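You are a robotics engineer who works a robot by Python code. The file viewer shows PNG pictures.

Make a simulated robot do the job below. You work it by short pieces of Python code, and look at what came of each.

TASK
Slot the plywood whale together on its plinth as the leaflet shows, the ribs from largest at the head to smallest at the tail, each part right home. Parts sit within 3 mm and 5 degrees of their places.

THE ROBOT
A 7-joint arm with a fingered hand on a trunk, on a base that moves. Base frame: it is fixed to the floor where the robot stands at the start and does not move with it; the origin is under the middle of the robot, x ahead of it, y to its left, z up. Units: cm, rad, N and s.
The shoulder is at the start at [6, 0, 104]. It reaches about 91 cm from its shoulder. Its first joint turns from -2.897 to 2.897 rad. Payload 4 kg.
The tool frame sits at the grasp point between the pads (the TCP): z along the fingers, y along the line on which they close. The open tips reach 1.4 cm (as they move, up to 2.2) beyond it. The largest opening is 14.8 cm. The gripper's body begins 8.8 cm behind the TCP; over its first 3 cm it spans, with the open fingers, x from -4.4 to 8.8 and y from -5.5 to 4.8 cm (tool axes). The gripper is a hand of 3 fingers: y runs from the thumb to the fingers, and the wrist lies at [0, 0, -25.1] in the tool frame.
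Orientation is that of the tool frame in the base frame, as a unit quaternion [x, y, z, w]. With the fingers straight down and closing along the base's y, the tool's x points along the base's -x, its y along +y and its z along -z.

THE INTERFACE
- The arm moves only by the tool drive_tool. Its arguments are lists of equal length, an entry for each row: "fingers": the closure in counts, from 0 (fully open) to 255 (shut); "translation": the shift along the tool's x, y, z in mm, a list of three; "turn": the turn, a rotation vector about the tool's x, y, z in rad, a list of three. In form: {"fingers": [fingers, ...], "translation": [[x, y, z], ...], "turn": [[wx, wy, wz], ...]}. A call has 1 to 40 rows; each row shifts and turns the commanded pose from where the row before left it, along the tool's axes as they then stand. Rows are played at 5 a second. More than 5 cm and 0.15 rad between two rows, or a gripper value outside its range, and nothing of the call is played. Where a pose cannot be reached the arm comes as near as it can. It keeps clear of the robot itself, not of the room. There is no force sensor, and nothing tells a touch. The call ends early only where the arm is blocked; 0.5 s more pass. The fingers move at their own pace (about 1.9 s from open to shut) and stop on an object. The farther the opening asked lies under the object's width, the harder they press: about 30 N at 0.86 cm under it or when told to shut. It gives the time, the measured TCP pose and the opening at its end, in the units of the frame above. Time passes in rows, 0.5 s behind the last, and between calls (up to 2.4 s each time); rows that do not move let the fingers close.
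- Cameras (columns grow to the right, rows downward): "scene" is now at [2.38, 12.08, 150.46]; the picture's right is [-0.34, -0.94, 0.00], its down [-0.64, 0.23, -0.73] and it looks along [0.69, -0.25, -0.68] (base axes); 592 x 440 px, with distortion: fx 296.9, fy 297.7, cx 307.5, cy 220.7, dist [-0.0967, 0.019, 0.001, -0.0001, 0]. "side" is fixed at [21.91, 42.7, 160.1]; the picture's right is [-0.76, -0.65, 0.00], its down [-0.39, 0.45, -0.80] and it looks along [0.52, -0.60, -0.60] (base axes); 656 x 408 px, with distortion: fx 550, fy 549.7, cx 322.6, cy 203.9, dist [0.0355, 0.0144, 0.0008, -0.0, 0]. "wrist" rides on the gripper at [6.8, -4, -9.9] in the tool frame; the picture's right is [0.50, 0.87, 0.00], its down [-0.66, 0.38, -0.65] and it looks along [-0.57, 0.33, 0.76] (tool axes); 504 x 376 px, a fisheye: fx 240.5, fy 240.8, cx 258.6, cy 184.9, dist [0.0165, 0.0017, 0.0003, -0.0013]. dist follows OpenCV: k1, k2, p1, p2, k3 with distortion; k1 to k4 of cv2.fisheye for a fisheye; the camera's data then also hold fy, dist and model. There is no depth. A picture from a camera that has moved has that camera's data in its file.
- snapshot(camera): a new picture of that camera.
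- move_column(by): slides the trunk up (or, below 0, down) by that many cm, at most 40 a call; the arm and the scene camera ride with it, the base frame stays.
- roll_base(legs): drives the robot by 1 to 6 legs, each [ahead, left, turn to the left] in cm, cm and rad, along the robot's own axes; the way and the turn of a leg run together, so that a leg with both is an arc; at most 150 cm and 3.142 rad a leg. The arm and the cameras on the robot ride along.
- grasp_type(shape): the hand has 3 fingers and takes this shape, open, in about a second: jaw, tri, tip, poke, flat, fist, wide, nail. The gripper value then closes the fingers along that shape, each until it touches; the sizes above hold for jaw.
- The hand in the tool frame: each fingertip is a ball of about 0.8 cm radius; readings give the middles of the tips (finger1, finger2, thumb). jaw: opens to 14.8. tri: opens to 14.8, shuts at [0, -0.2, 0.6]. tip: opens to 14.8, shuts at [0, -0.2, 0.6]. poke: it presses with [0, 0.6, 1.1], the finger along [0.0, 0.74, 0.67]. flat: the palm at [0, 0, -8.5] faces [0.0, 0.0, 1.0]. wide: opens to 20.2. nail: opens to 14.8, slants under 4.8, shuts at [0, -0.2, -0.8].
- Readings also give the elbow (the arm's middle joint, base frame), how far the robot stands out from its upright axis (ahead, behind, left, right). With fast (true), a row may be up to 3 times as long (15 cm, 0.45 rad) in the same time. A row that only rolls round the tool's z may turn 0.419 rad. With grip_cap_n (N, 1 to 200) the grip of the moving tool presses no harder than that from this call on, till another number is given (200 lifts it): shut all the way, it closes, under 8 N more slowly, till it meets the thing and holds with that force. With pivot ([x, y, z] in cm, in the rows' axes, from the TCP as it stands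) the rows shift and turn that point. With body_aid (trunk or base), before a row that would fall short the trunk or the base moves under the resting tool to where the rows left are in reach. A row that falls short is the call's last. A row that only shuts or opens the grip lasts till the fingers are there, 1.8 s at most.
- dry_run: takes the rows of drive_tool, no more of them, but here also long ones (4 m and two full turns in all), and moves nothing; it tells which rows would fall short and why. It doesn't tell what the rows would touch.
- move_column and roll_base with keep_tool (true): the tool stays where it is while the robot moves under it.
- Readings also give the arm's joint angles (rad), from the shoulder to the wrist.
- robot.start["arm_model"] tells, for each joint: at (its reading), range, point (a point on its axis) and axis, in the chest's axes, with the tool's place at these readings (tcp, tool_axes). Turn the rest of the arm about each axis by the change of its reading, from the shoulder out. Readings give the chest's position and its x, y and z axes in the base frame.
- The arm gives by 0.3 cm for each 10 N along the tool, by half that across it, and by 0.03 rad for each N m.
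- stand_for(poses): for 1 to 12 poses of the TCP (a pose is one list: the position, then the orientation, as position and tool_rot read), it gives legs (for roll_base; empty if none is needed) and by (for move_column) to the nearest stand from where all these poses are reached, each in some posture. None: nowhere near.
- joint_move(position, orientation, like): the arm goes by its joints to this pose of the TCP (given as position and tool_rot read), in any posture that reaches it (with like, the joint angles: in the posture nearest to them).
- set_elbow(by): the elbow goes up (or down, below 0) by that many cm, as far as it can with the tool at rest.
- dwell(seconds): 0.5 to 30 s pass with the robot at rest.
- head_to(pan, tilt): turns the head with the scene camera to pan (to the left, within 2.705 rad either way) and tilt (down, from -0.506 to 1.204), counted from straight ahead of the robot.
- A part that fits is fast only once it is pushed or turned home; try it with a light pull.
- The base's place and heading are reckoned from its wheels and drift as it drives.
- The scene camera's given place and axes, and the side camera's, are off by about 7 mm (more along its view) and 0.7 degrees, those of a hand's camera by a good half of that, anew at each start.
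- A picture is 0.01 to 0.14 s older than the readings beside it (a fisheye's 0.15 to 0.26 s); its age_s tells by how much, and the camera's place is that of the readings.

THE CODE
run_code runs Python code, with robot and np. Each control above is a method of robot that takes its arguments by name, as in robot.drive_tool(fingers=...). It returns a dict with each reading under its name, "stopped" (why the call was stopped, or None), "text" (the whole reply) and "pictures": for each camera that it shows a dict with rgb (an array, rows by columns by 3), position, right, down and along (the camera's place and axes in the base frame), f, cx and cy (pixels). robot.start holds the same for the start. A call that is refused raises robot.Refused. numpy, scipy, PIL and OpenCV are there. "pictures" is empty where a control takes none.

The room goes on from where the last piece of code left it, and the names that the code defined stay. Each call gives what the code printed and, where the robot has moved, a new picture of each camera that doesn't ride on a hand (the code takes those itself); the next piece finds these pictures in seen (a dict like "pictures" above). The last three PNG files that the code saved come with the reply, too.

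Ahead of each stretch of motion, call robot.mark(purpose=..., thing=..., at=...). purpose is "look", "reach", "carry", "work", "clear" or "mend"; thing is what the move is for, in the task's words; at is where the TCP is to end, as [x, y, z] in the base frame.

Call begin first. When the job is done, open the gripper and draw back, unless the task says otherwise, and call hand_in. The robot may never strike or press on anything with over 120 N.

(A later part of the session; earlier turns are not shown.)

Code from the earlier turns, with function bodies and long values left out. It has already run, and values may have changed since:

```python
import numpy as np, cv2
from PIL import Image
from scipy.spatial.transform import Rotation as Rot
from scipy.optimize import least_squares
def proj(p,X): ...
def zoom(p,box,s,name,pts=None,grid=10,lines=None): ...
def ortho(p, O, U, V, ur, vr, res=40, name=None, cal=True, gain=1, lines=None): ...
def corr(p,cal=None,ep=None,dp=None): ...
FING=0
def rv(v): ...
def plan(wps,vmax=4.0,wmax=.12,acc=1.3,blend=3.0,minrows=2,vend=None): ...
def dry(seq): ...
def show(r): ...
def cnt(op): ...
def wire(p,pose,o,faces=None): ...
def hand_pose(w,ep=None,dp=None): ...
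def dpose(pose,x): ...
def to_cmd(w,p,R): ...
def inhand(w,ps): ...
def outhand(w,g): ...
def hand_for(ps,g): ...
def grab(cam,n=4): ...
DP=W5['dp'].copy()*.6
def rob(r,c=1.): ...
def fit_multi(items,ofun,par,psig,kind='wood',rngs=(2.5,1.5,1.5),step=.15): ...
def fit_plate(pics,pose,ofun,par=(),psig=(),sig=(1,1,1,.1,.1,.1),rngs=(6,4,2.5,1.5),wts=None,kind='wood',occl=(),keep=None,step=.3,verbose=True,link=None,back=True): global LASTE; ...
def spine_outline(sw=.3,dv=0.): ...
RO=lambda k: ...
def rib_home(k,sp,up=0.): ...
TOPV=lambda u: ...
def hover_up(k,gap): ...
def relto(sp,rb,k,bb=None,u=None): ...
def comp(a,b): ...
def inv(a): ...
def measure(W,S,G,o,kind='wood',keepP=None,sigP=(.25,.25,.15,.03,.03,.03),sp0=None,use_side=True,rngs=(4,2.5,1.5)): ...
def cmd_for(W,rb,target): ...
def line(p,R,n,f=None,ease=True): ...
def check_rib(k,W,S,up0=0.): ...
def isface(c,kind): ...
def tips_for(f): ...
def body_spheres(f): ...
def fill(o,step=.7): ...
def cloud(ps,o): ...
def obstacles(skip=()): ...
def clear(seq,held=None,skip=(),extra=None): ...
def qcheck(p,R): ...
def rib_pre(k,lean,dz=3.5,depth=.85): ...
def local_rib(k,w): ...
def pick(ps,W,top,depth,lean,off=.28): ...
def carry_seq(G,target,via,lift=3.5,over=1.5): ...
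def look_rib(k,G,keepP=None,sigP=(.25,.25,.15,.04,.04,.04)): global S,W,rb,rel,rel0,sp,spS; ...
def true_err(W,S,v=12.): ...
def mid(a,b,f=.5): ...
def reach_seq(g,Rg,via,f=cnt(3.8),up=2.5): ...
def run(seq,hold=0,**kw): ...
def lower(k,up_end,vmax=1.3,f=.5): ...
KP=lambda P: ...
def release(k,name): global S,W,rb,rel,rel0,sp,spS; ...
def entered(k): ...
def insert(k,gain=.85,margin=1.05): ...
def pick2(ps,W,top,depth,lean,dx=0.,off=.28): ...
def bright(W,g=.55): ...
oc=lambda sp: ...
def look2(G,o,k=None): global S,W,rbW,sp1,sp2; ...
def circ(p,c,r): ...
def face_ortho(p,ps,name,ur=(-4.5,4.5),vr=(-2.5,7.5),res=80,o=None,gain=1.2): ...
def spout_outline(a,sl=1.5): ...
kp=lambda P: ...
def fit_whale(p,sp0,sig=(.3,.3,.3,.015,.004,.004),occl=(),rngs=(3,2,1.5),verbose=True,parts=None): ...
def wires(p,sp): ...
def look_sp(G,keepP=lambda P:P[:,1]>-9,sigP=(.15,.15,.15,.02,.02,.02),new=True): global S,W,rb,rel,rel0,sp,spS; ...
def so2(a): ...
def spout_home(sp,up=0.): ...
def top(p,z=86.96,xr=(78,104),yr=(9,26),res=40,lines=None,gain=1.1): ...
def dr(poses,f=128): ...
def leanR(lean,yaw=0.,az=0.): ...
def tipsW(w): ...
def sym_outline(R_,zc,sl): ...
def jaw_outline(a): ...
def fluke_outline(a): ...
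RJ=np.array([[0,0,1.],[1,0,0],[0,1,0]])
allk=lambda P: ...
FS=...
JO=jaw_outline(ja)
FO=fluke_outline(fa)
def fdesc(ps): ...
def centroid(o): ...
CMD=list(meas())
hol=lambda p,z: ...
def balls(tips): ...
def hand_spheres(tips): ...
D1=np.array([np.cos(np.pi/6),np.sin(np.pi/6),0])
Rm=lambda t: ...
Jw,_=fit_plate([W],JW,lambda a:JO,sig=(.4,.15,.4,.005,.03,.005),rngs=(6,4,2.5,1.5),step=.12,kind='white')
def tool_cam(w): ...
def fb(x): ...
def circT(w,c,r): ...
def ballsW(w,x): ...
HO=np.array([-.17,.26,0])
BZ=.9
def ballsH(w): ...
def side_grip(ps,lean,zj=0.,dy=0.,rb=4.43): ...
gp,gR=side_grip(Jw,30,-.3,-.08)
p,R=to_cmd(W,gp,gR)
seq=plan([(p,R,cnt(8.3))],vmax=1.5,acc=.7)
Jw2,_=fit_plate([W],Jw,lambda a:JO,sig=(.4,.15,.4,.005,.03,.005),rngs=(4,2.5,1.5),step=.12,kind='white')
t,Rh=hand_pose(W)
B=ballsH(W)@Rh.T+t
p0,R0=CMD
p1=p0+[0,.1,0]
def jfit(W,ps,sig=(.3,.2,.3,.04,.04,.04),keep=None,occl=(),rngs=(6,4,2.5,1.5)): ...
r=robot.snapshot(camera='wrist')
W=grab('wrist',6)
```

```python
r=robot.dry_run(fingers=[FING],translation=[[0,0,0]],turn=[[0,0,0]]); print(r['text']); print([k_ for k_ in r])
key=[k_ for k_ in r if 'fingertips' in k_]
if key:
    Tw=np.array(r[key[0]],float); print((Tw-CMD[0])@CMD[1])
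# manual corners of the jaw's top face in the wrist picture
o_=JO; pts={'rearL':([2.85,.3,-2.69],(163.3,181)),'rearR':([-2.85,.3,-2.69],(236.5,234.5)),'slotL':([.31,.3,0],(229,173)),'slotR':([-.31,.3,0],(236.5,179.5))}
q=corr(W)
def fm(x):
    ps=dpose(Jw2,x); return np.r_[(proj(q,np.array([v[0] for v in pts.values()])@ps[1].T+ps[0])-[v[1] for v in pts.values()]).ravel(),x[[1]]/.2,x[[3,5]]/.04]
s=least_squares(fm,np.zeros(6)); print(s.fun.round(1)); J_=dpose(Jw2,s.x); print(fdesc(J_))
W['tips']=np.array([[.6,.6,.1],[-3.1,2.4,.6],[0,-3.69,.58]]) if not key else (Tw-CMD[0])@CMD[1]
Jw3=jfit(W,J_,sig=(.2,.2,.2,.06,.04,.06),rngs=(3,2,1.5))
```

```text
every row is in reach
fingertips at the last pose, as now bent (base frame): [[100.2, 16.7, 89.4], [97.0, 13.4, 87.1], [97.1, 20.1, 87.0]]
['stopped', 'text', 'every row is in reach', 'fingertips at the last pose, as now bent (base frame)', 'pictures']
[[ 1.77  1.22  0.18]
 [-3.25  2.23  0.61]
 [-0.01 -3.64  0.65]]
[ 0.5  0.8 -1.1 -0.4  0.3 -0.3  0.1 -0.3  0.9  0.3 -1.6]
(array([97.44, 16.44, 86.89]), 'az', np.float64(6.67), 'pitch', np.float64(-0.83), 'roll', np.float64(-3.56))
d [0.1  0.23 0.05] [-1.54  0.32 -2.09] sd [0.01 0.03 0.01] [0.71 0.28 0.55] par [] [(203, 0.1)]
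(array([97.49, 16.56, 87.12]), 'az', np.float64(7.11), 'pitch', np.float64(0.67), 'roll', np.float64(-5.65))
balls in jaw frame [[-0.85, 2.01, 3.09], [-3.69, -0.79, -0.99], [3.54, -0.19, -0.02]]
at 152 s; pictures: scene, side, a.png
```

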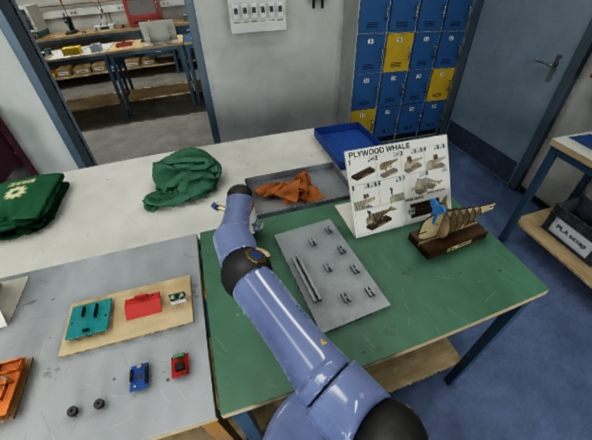

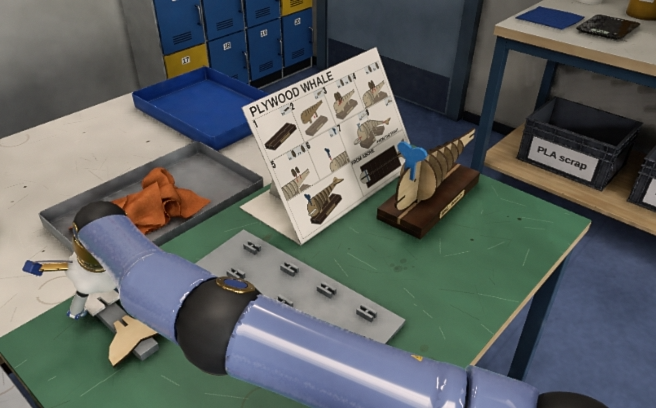

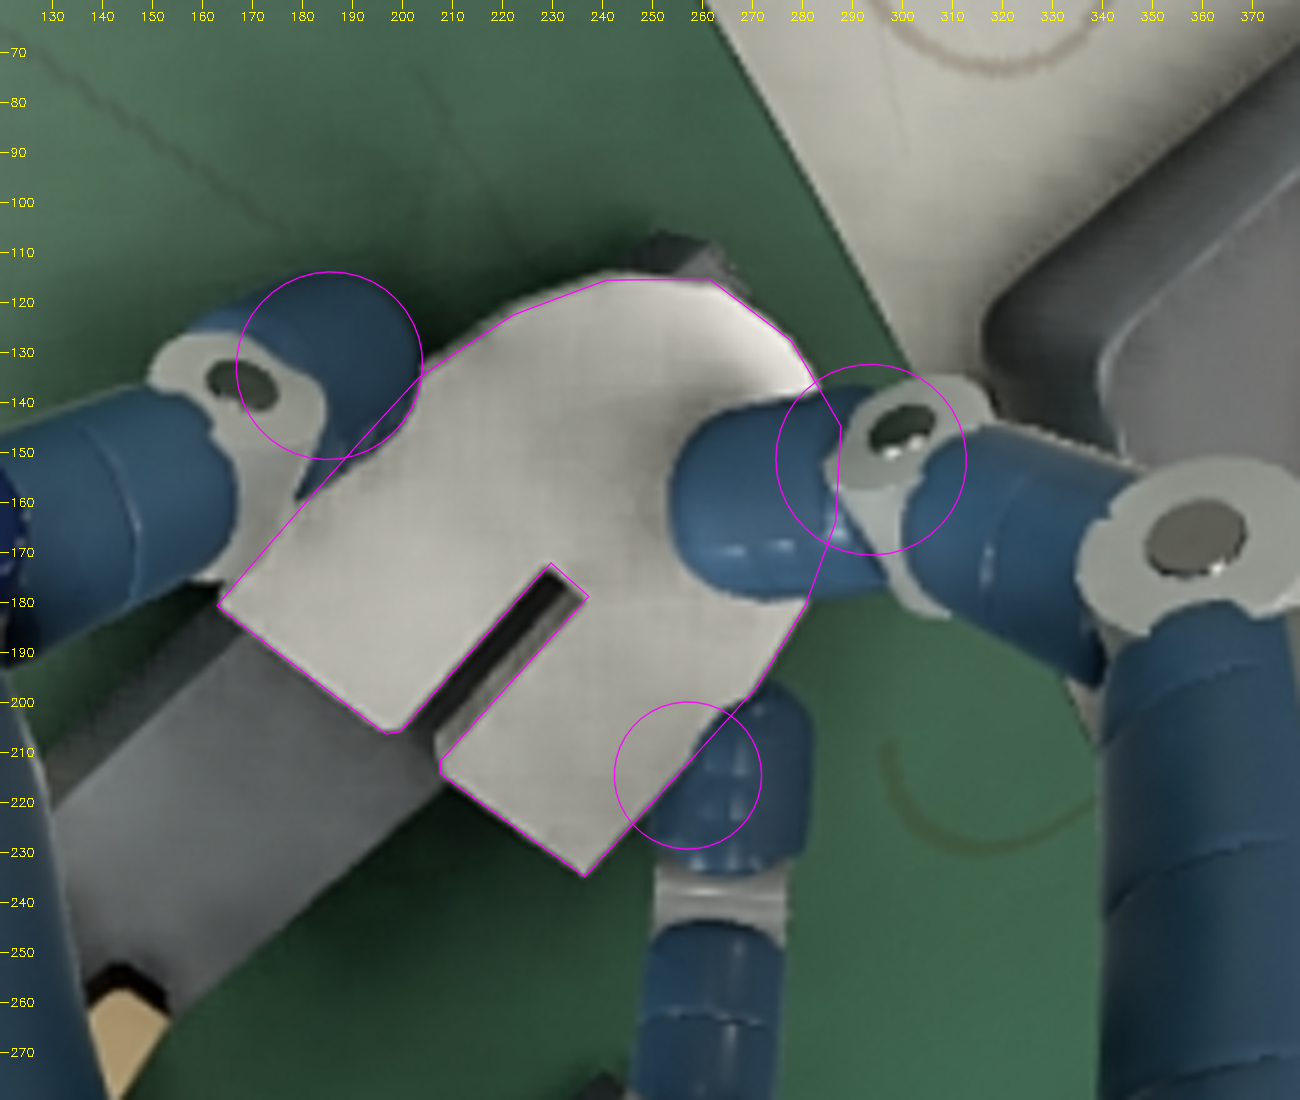

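```python
LAST=robot.dwell(seconds=.6); show(LAST)
W=grab('wrist',6); Jw3=jfit(W,Jw3,sig=(.3,.3,.3,.06,.06,.06),rngs=(6,4,2.5,1.5))
```

```text
t 152.4 pos [98.37 16.77 88.36] err [ 0.11 -0.15 -0.12] rot err [0.04 0.03 0.19] open 5.78 stopped None
 tips [[2.77, 1.56, 0.47], [-3.27, 2.14, 0.61], [-0.02, -3.84, 0.57]] q [-0.422, 1.44, -1.03, 0.744, 1.201, 0.808, 0.792] chest [16.12, 9.63, 113.81]
d [ 0.07  0.22 -0.31] [ 0.15 -7.2   1.03] sd [0.01 0.04 0.01] [1.17 0.37 1.1 ] par [] [(143, 0.17)]
(array([97.16, 16.62, 87.33]), 'az', np.float64(-0.07), 'pitch', np.float64(1.16), 'roll', np.float64(-4.5))
balls in jaw frame [[-0.27, 2.07, 4.53], [-3.76, -0.97, -0.26], [3.64, -0.44, -0.27]]
at 152 s; pictures: scene, side, a.png
```

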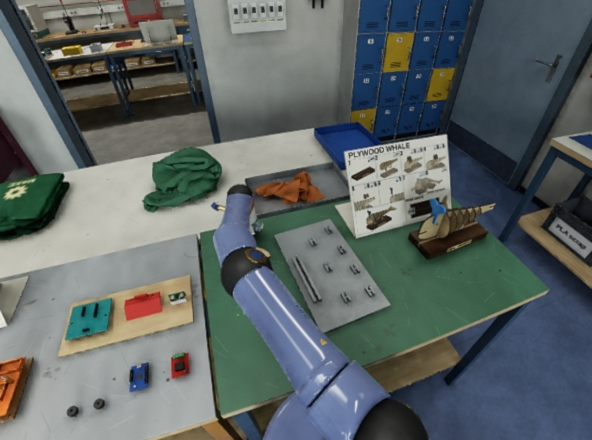

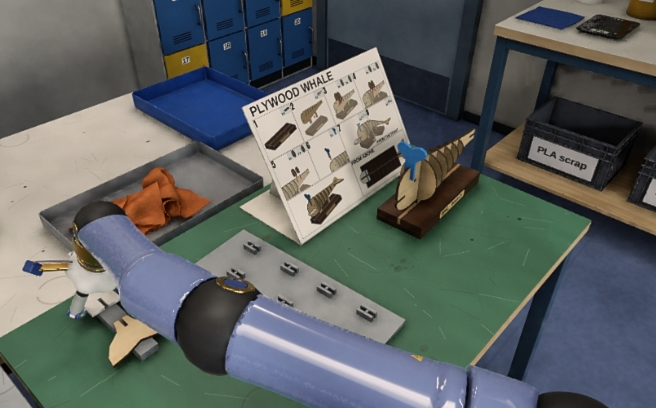

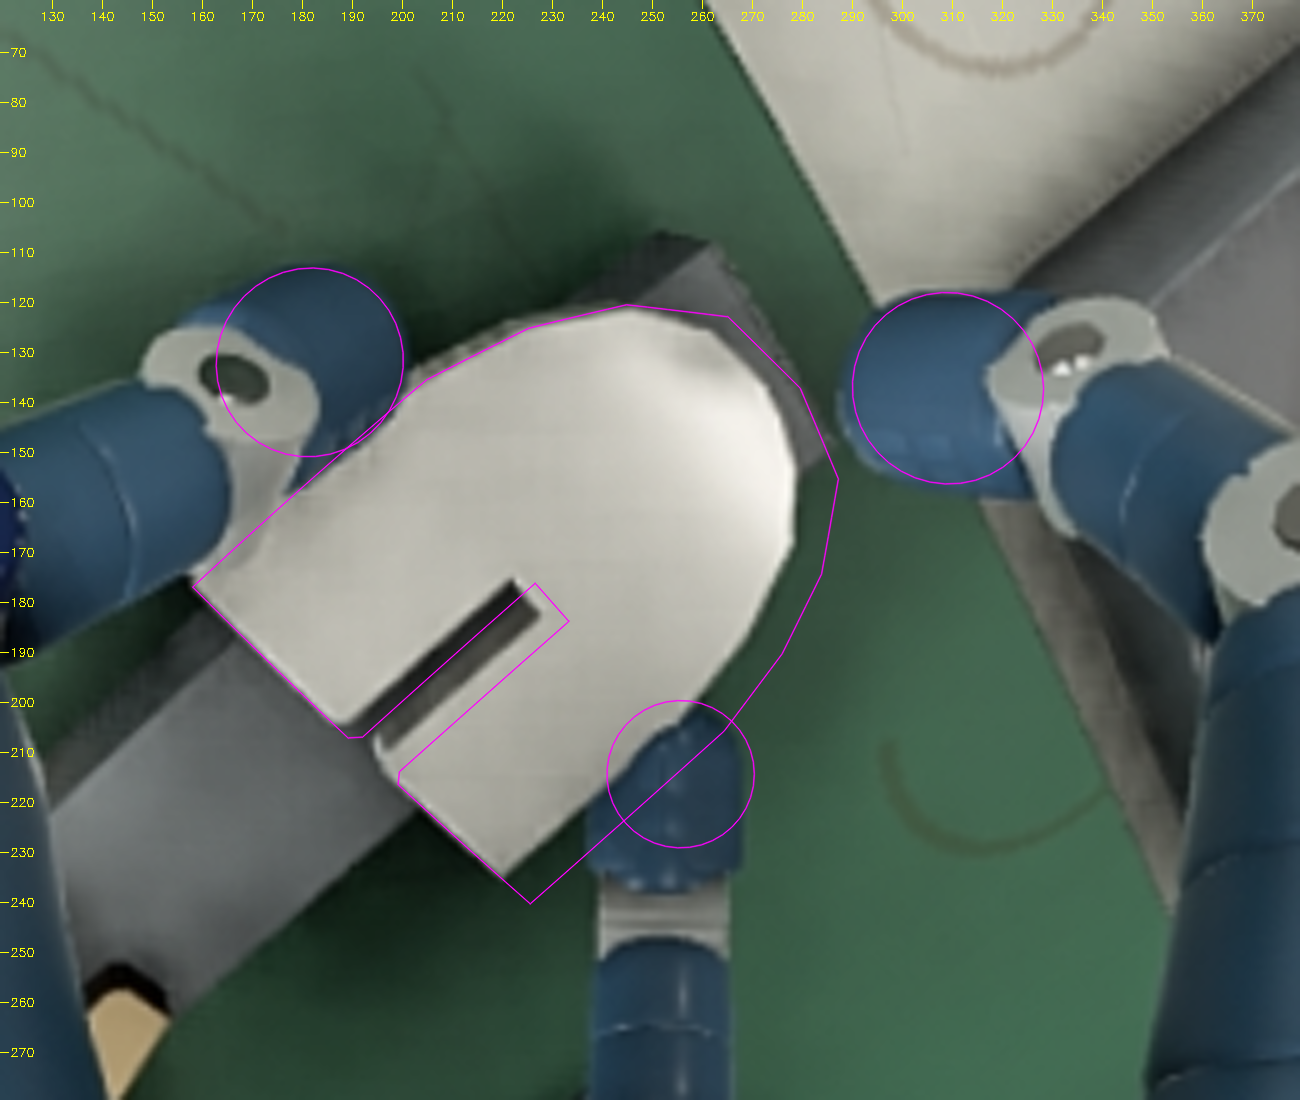

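```python
for i in range(2):
    LAST=robot.dwell(seconds=.5); show(LAST)
    W=grab('wrist',4); Jw3=jfit(W,Jw2,sig=(.3,.2,.3,.04,.06,.04),rngs=(6,4,2.5,1.5))
```

```text
t 152.9 pos [98.37 16.77 88.35] err [ 0.11 -0.15 -0.13] rot err [0.04 0.03 0.19] open 5.51 stopped None
 tips [[2.3, 1.31, 0.36], [-3.25, 2.03, 0.59], [-0.02, -3.84, 0.57]] q [-0.422, 1.44, -1.03, 0.744, 1.201, 0.808, 0.792] chest [16.12, 9.63, 113.81]
d [-0.1   0.07  0.22] [ 1.68  1.19 -0.48] sd [0.01 0.03 0.01] [0.46 0.27 0.43] par [] [(229, 0.09)]
(array([97.14, 16.51, 86.78]), 'az', np.float64(-0.38), 'pitch', np.float64(-1.67), 'roll', np.float64(-0.32))
balls in jaw frame [[-0.0, 2.66, 3.92], [-3.61, -0.17, -0.25], [3.7, -0.17, -0.25]]
t 153.4 pos [98.37 16.77 88.35] err [ 0.11 -0.15 -0.13] rot err [0.04 0.03 0.19] open 5.81 stopped None
 tips [[2.84, 1.55, 0.52], [-3.41, 2.14, 0.51], [-0.02, -3.84, 0.57]] q [-0.422, 1.44, -1.03, 0.744, 1.201, 0.808, 0.792] chest [16.12, 9.63, 113.81]
d [-0.09 -0.01  0.15] [0.62 0.38 0.18] sd [0.01 0.03 0.01] [0.45 0.27 0.41] par [] [(251, 0.13)]
(array([97.07, 16.52, 86.7 ]), 'az', np.float64(-1.18), 'pitch', np.float64(-0.6), 'roll', np.float64(0.32))
balls in jaw frame [[0.14, 2.83, 4.62], [-3.8, -0.01, -0.25], [3.68, -0.13, -0.24]]
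at 153 s; pictures: scene, side, a.png
```

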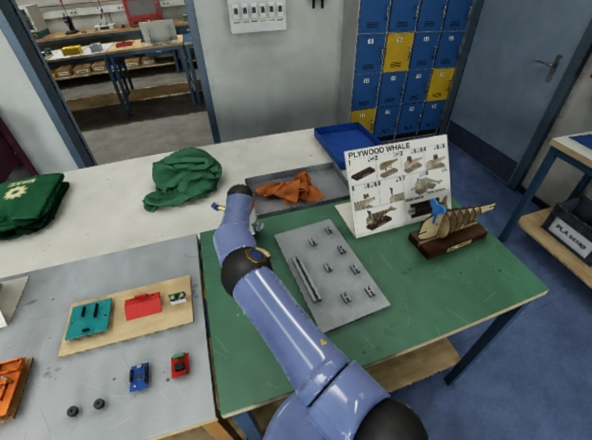

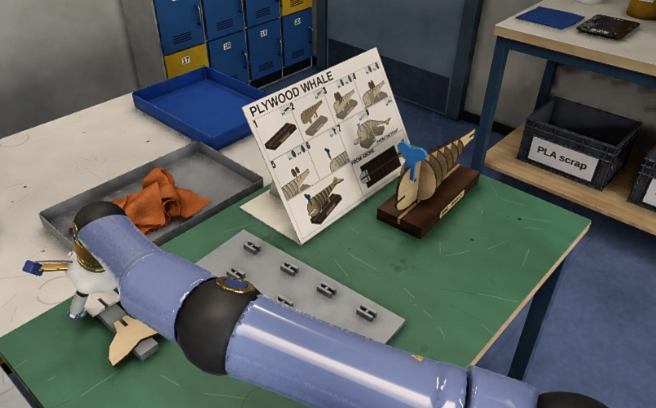

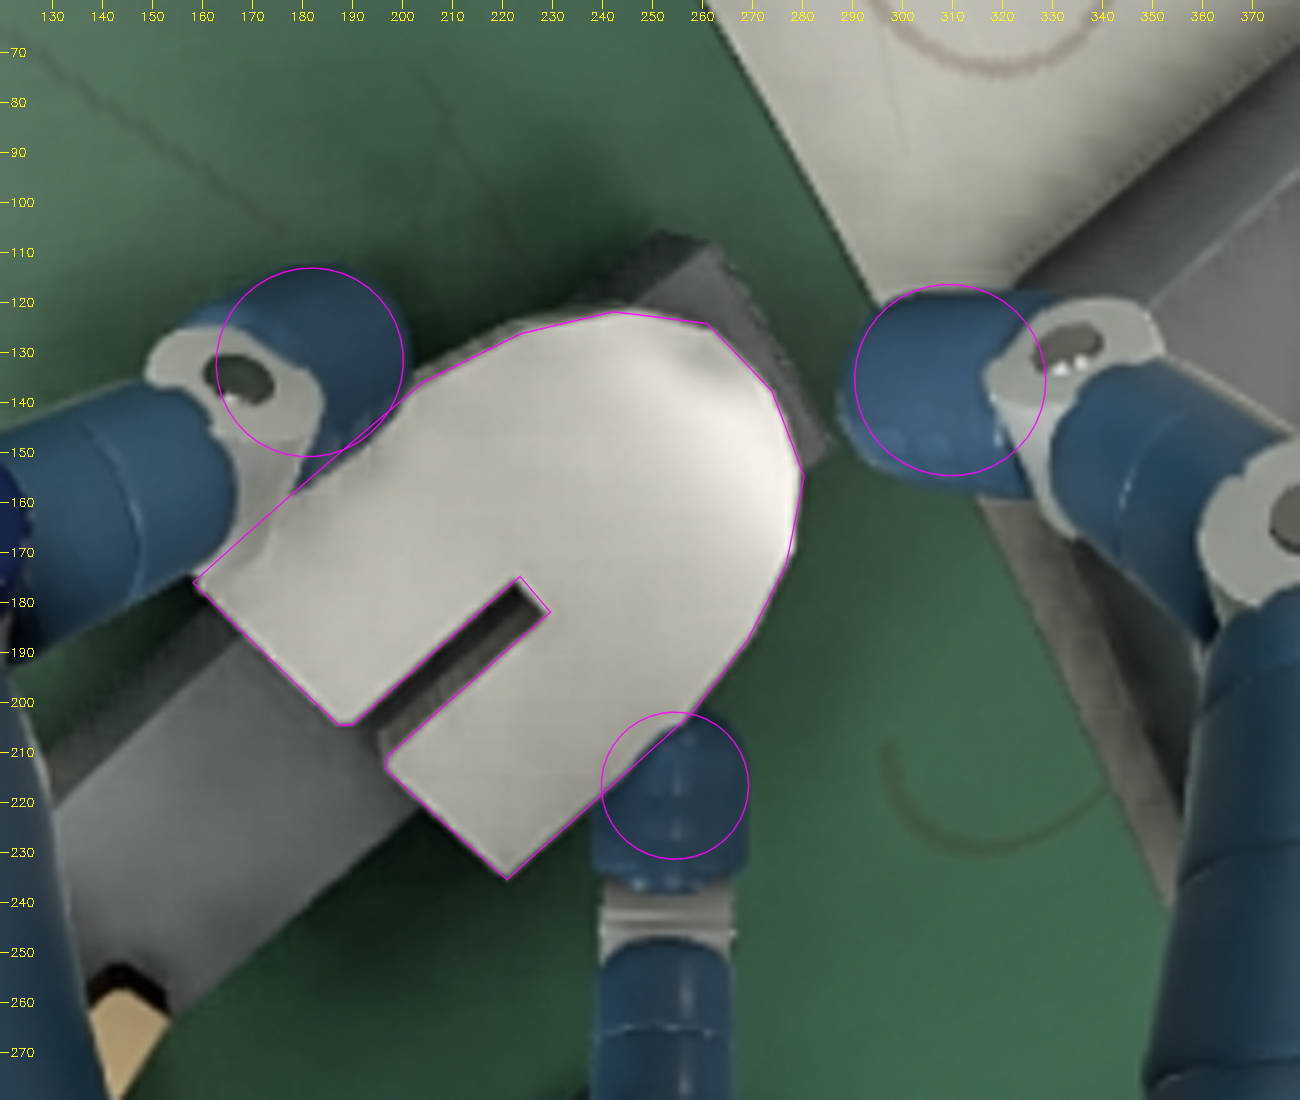

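```python
p0,R0=CMD
run([(p0,R0,cnt(4.4))],grip_cap_n=6)
for i in range(2):
    W=grab('wrist',4); Jw3=jfit(W,Jw2,sig=(.3,.2,.3,.04,.06,.04),rngs=(6,4,2.5,1.5))
    if i==0: LAST=robot.dwell(seconds=.5); show(LAST)
```

```text
t 153.8 pos [98.37 16.77 88.35] err [ 0.11 -0.15 -0.13] rot err [0.04 0.03 0.19] open 5.56 stopped None
 tips [[2.34, 1.35, 0.4], [-3.16, 2.11, 0.58], [-0.02, -3.84, 0.57]] q [-0.422, 1.44, -1.03, 0.744, 1.201, 0.808, 0.792] chest [16.12, 9.63, 113.81]
d [-0.07  0.06  0.17] [ 1.41  0.8  -0.32] sd [0.01 0.03 0.01] [0.46 0.27 0.42] par [] [(240, 0.1)]
(array([97.09, 16.54, 86.76]), 'az', np.float64(-0.77), 'pitch', np.float64(-1.4), 'roll', np.float64(-0.17))
balls in jaw frame [[-0.01, 2.66, 4.05], [-3.67, -0.06, -0.07], [3.67, -0.16, -0.23]]
t 154.3 pos [98.37 16.77 88.35] err [ 0.11 -0.15 -0.13] rot err [0.04 0.03 0.19] open 5.58 stopped None
 tips [[2.21, 1.33, 0.39], [-3.16, 2.11, 0.58], [-0.02, -3.84, 0.57]] q [-0.422, 1.44, -1.03, 0.744, 1.201, 0.808, 0.792] chest [16.12, 9.63, 113.81]
d [-0.07  0.06  0.18] [ 1.3   1.12 -0.54] sd [0.01 0.03 0.01] [0.48 0.27 0.43] par [] [(238, 0.11)]
(array([97.1 , 16.55, 86.76]), 'az', np.float64(-0.45), 'pitch', np.float64(-1.29), 'roll', np.float64(-0.39))
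balls in jaw frame [[-0.1, 2.59, 3.94], [-3.68, -0.08, -0.1], [3.66, -0.15, -0.21]]
at 154 s; pictures: scene, side, a.png
```

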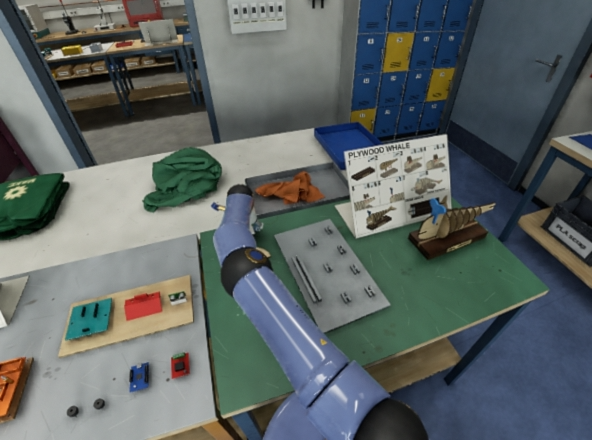

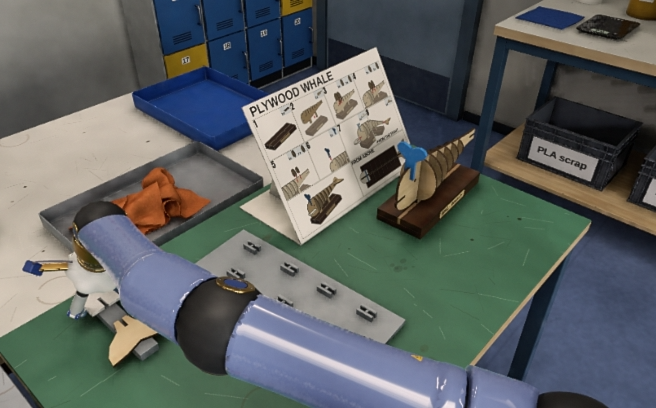

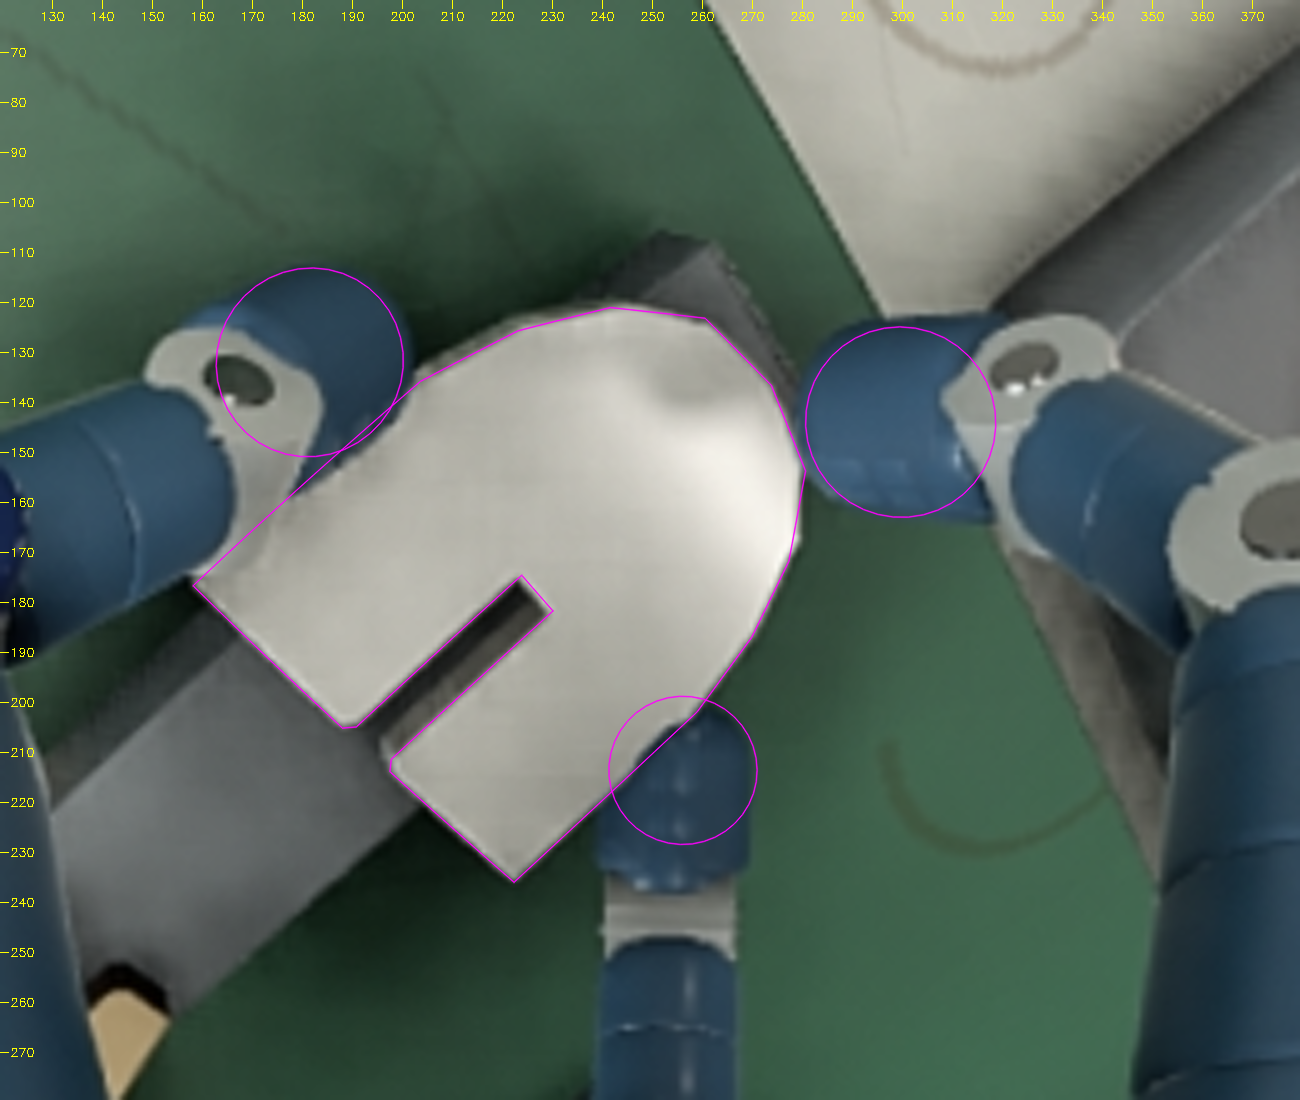

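```python
G=inhand(W,Jw3); print(G[0])
AZ=np.radians(92.38)
HC=np.array([68.03,-11.98,86.9])   # holder top centre, arm frame
def jaw_on_holder(up=0.,hc=None): 
    R=rv([0,0,AZ])@RJ; return [(HC if hc is None else hc)+[0,0,.3+up]-R[:,2]*.27,R]
Gt=[G[0]-HO,G[1]]
hp,hR=hand_for(jaw_on_holder(1.8),Gt); hp=hp-DP[:3]; print(hp,np.degrees(Rot.from_matrix(hR@CMD[1].T).as_rotvec()))
p0,R0=CMD; Rm=lambda t:rv(t*Rot.from_matrix(hR@R0.T).as_rotvec())@R0; f=FING
seq=plan([(p0+[-.4,0,4.0],R0,f,2.5),(np.array([82,4,95.5]),Rm(.5),f,10),(hp+[1,1,2.2],hR,f,2.5),(hp,hR,f)],vmax=3.2,wmax=.13,acc=.9)
dry(seq); clear(seq,(G,JO),extra={'fluke':cloud(FS,FO)}); print(qcheck(hp,hR))
```

```text
[-1.73 -0.6   0.86]
[ 68.02 -11.26  90.59] [ 1.35 -0.52 93.02]
19 rows: every row is in reach
fingertips at the last pose, as now bent (base frame): [[68.0, -8.9, 91.6], [71.5, -12.4, 89.1], [64.8, -12.7, 89.1]]
clearance (cm,row): {'fluke': (3.8, 0)} lowest z 86.0
(array([ 0.3 ,  1.07, -0.6 ,  1.27,  0.9 ,  1.48, -1.63]), np.float64(0.0))
at 154 s; pictures: scene, side
```

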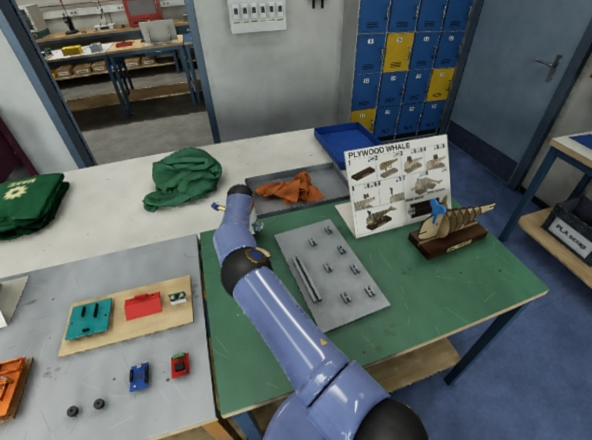

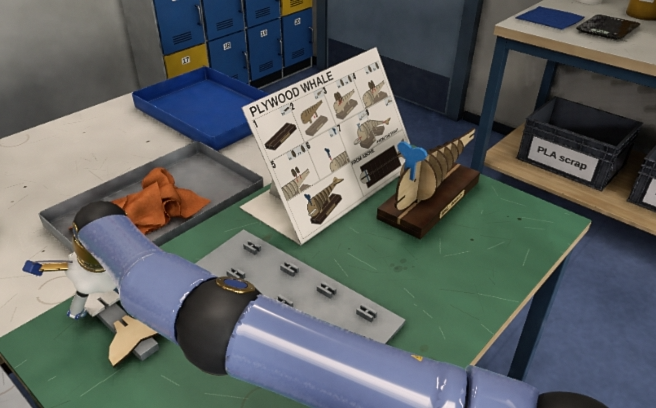

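```python
robot.mark(purpose='carry',thing='jaw',at=(hp-[0,0,1.8]).tolist())
run(seq,hold=2)
S,C,W=grab('side',6),grab('scene',6),grab('wrist',6); S_m,C_m,W_m=S,C,W
J=jfit(W,outhand(W,G),sig=(.2,.2,.2,.05,.04,.04)); G=inhand(W,J)
Image.fromarray(np.hstack([ortho(p,[0,0,86.9],[1,0,0],[0,1,0],(56,80),(-17,0),28,None,gain=1.2) for p in (S,W)])).save('b.png')
```

```text
t 158.8 pos [ 67.92 -11.25  90.58] err [-0.1   0.01 -0.01] rot err [-0.08 -0.07 -0.35] open 5.54 stopped None
 tips [[2.21, 1.33, 0.39], [-3.36, 2.0, 0.6], [-0.02, -3.84, 0.57]] q [0.23, 1.117, -0.742, 1.274, 1.018, 1.538, -1.679] chest [16.04, 9.74, 113.67]
d [-0.02 -0.08 -0.01] [ 1.23 -0.87  0.96] sd [0.02 0.03 0.01] [0.46 0.27 0.45] par [] [(234, 0.19)]
(array([ 68.23, -12.21,  88.9 ]), 'az', np.float64(91.12), 'pitch', np.float64(-1.26), 'roll', np.float64(0.96))
balls in jaw frame [[0.02, 2.75, 3.89], [-3.65, -0.09, -0.23], [3.68, -0.14, -0.26]]
at 159 s; pictures: scene, side, a.png, b.png
```

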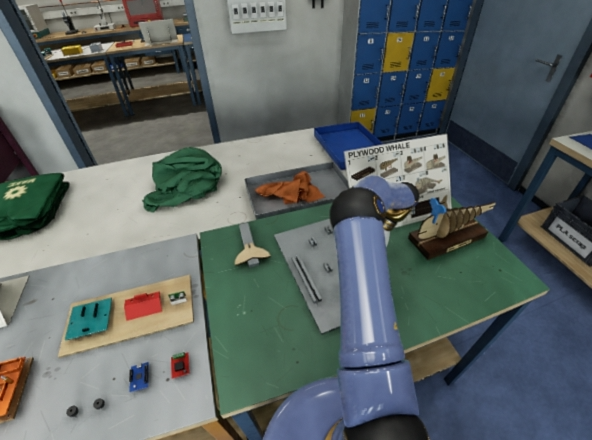

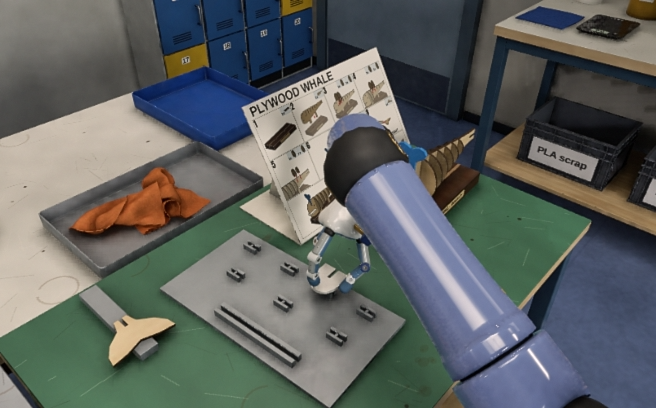

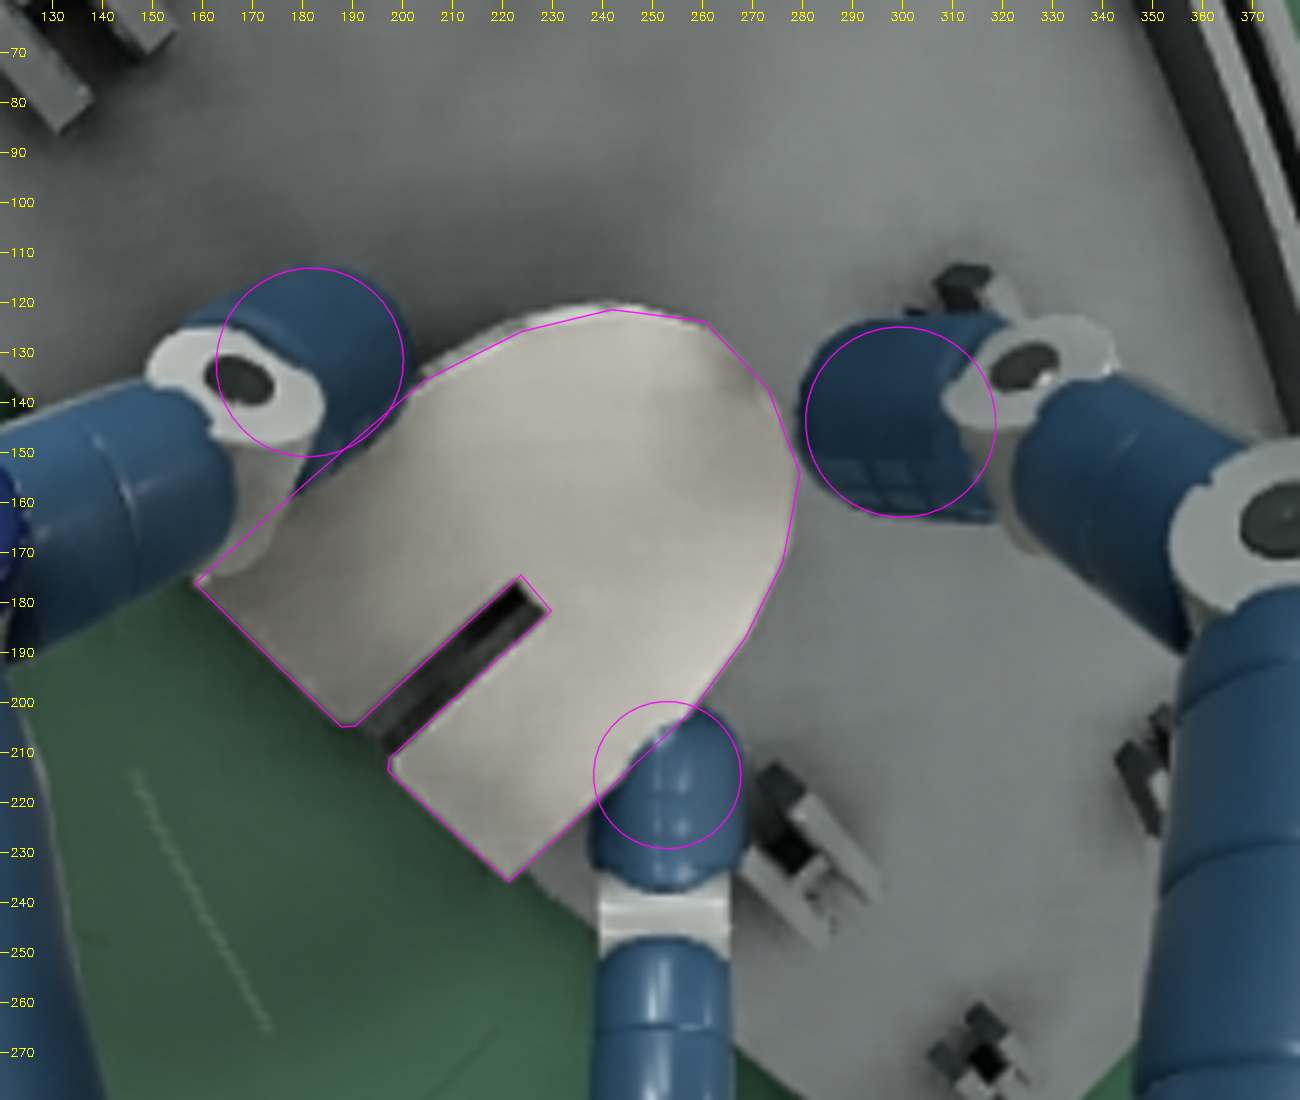

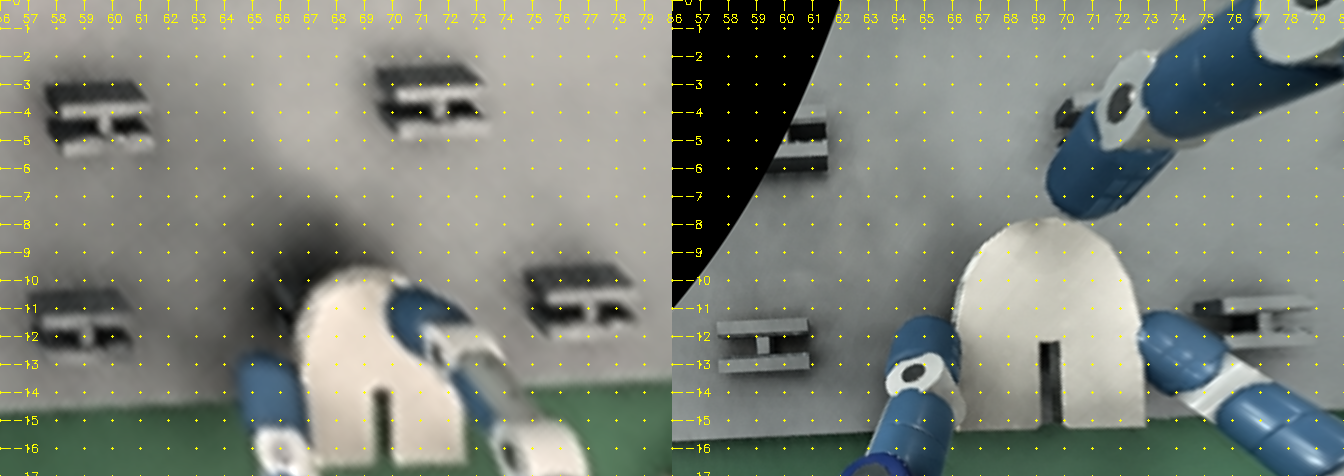

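```python
tg=jaw_on_holder(.08,np.array([68.25,-11.86,86.9])); p,R=cmd_for(W,J,tg); print(p-CMD[0])
run(plan([(p,R,FING)],vmax=.8,acc=.4),hold=1)
robot.mark(purpose='reach',thing='jaw',at=side_grip(tg,-2,.25)[0].tolist())
Jh=jaw_on_holder(0,np.array([68.25,-11.86,86.9]))
seq=[(p+[0,0,.05],R,cnt(7.2)),(p+[0,0,.15],R,cnt(8.0))]
for t in (.12,.3,.52,.74,.91,1.):
    a,b=side_grip(Jh,30-32*t,-.25+.5*t,.2+.35*np.sin(np.pi*t)-.15*t); seq.append((*to_cmd(W,a,b),cnt(8.0)))
print([s[0].round(2).tolist() for s in seq]); dry(seq); clear(seq,extra={'jaw':cloud(Jh,JO)})
run(seq,hold=2)
S,W=grab('side',6),grab('wrist',6)
J=jfit(W,Jh,sig=(.5,.2,.5,.01,.06,.01))
```

```text
[-0.02  0.03 -1.6 ]
t 160.0 pos [ 67.99 -11.31  88.87] err [-0.01 -0.08 -0.12] rot err [-0.13 -0.08 -0.21] open 5.54 stopped None
 tips [[2.21, 1.33, 0.39], [-3.36, 2.0, 0.6], [-0.02, -3.84, 0.57]] q [0.258, 1.154, -0.712, 1.25, 1.026, 1.531, -1.716] chest [16.03, 9.74, 113.68]
[[68.0, -11.23, 89.04], [68.0, -11.23, 89.14], [68.06, -10.88, 89.25], [68.05, -10.62, 89.21], [68.04, -10.32, 89.01], [68.03, -10.06, 88.63], [68.02, -9.87, 88.24], [68.02, -9.78, 88.02]]
8 rows: every row is in reach
fingertips at the last pose, as now bent (base frame): [[67.9, -7.3, 87.5], [71.5, -11.5, 87.5], [64.8, -11.9, 87.5]]
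clearance (cm,row): {'jaw': (-0.3, 0)} lowest z 85.8
t 163.3 pos [68.09 -9.77 87.88] err [ 0.07  0.01 -0.14] rot err [-0.11  0.12  0.15] open 7.95 stopped None
 tips [[4.08, 2.35, 0.52], [-4.16, 2.43, 0.48], [0.03, -4.82, 0.55]] q [-0.248, 1.042, -0.953, 1.67, 0.976, 0.962, -1.63] chest [16.22, 9.65, 114.0]
d [-0.15 -0.05 -0.23] [0.11 0.06 0.46] sd [0.02 0.03 0.02] [0.25 0.24 0.23] par [] [(337, 0.15)]
(array([ 68.42, -12.35,  87.15]), 'az', np.float64(92.44), 'pitch', np.float64(-0.11), 'roll', np.float64(0.46))
balls in jaw frame [[-0.01, -0.16, 7.68], [-4.55, 0.14, 0.1], [4.43, 0.06, 0.04]]
at 163 s; pictures: scene, side, a.png
```

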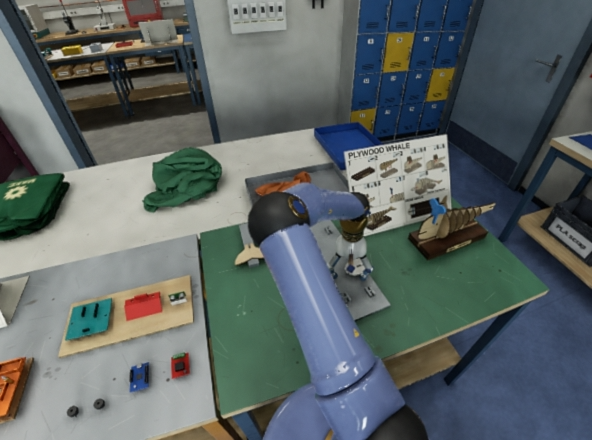

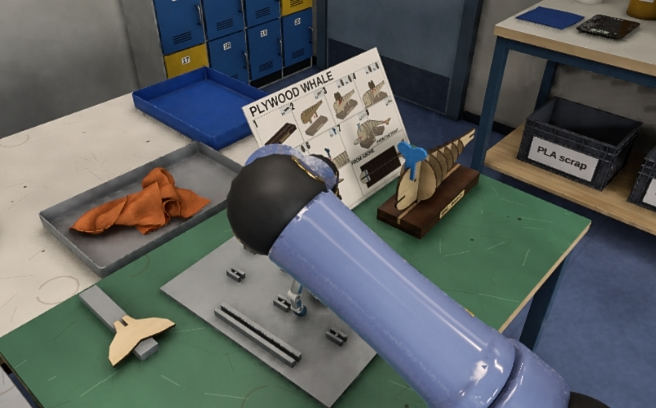

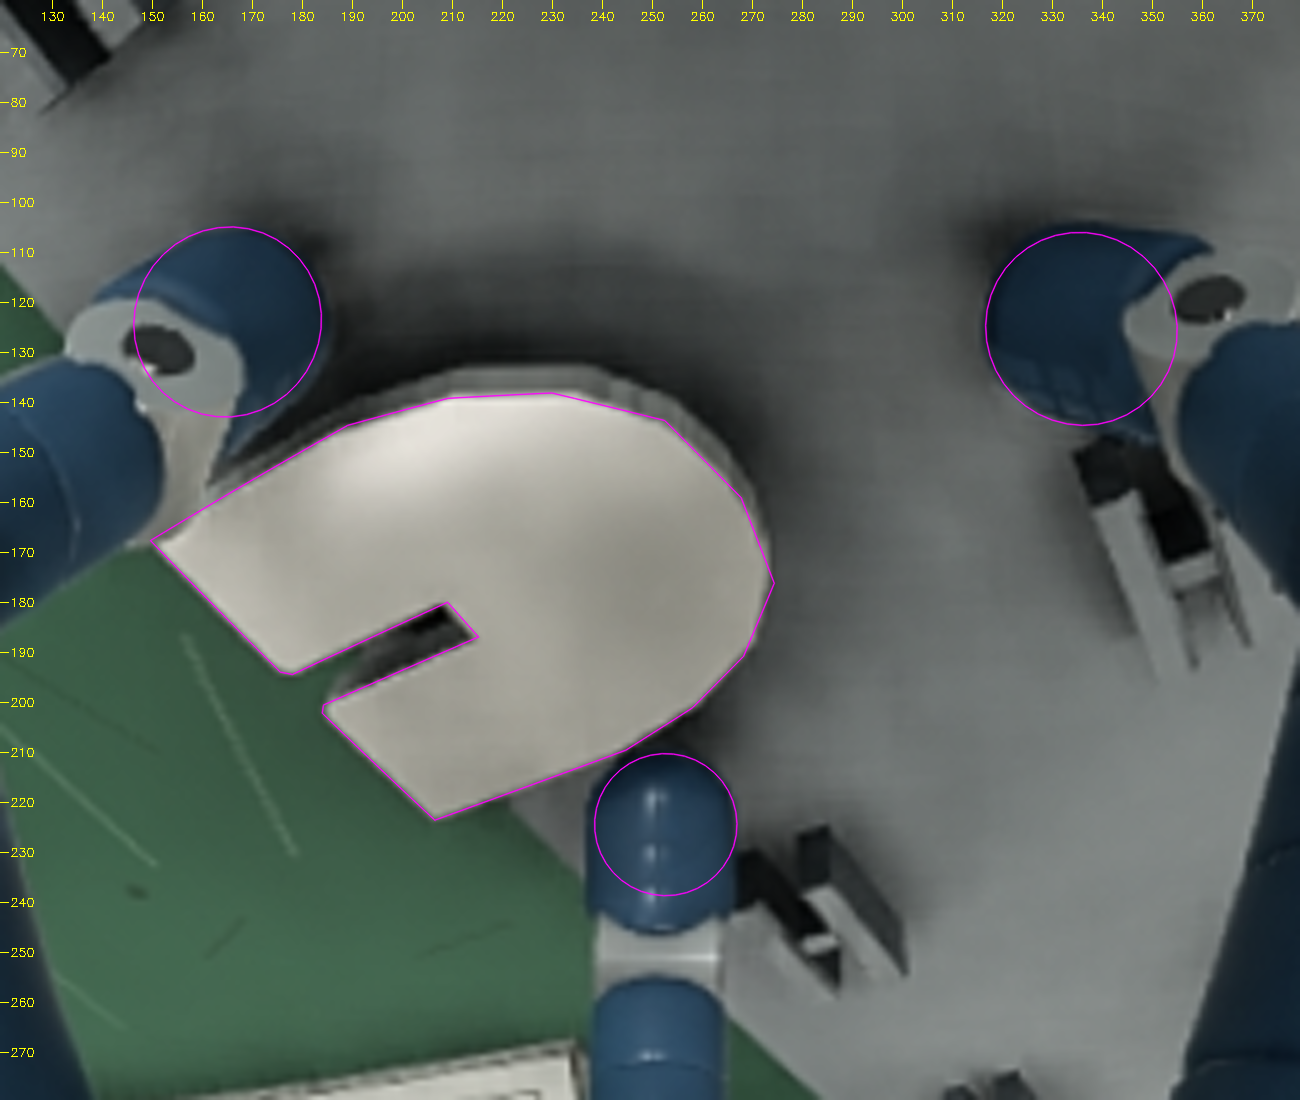

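```python
p0,R0=CMD; p1=p0+[-.03,-.2,-.1]
run([(p1,R0,cnt(7.4)),(p1,R0,cnt(4.4))],grip_cap_n=6)
W=grab('wrist',6); J=jfit(W,J,sig=(.3,.2,.3,.03,.06,.03)); G=inhand(W,J)
```

```text
t 164.7 pos [ 68.16 -10.07  87.78] err [ 0.17 -0.09 -0.14] rot err [0.09 0.01 0.05] open 5.73 stopped None
 tips [[2.38, 1.37, 0.38], [-3.16, 2.08, 0.49], [0.03, -3.85, 0.64]] q [-0.241, 1.044, -0.949, 1.669, 0.977, 0.96, -1.634] chest [16.22, 9.64, 114.0]
d [-0.    0.03  0.09] [-0.42  3.35 -0.54] sd [0.02 0.03 0.02] [0.32 0.25 0.3 ] par [] [(283, 0.2)]
(array([ 68.43, -12.26,  87.17]), 'az', np.float64(95.79), 'pitch', np.float64(0.32), 'roll', np.float64(-0.08))
balls in jaw frame [[-0.32, -0.14, 5.36], [-3.75, -0.08, 0.22], [3.6, -0.18, 0.39]]
at 165 s; pictures: scene, side, a.png
```

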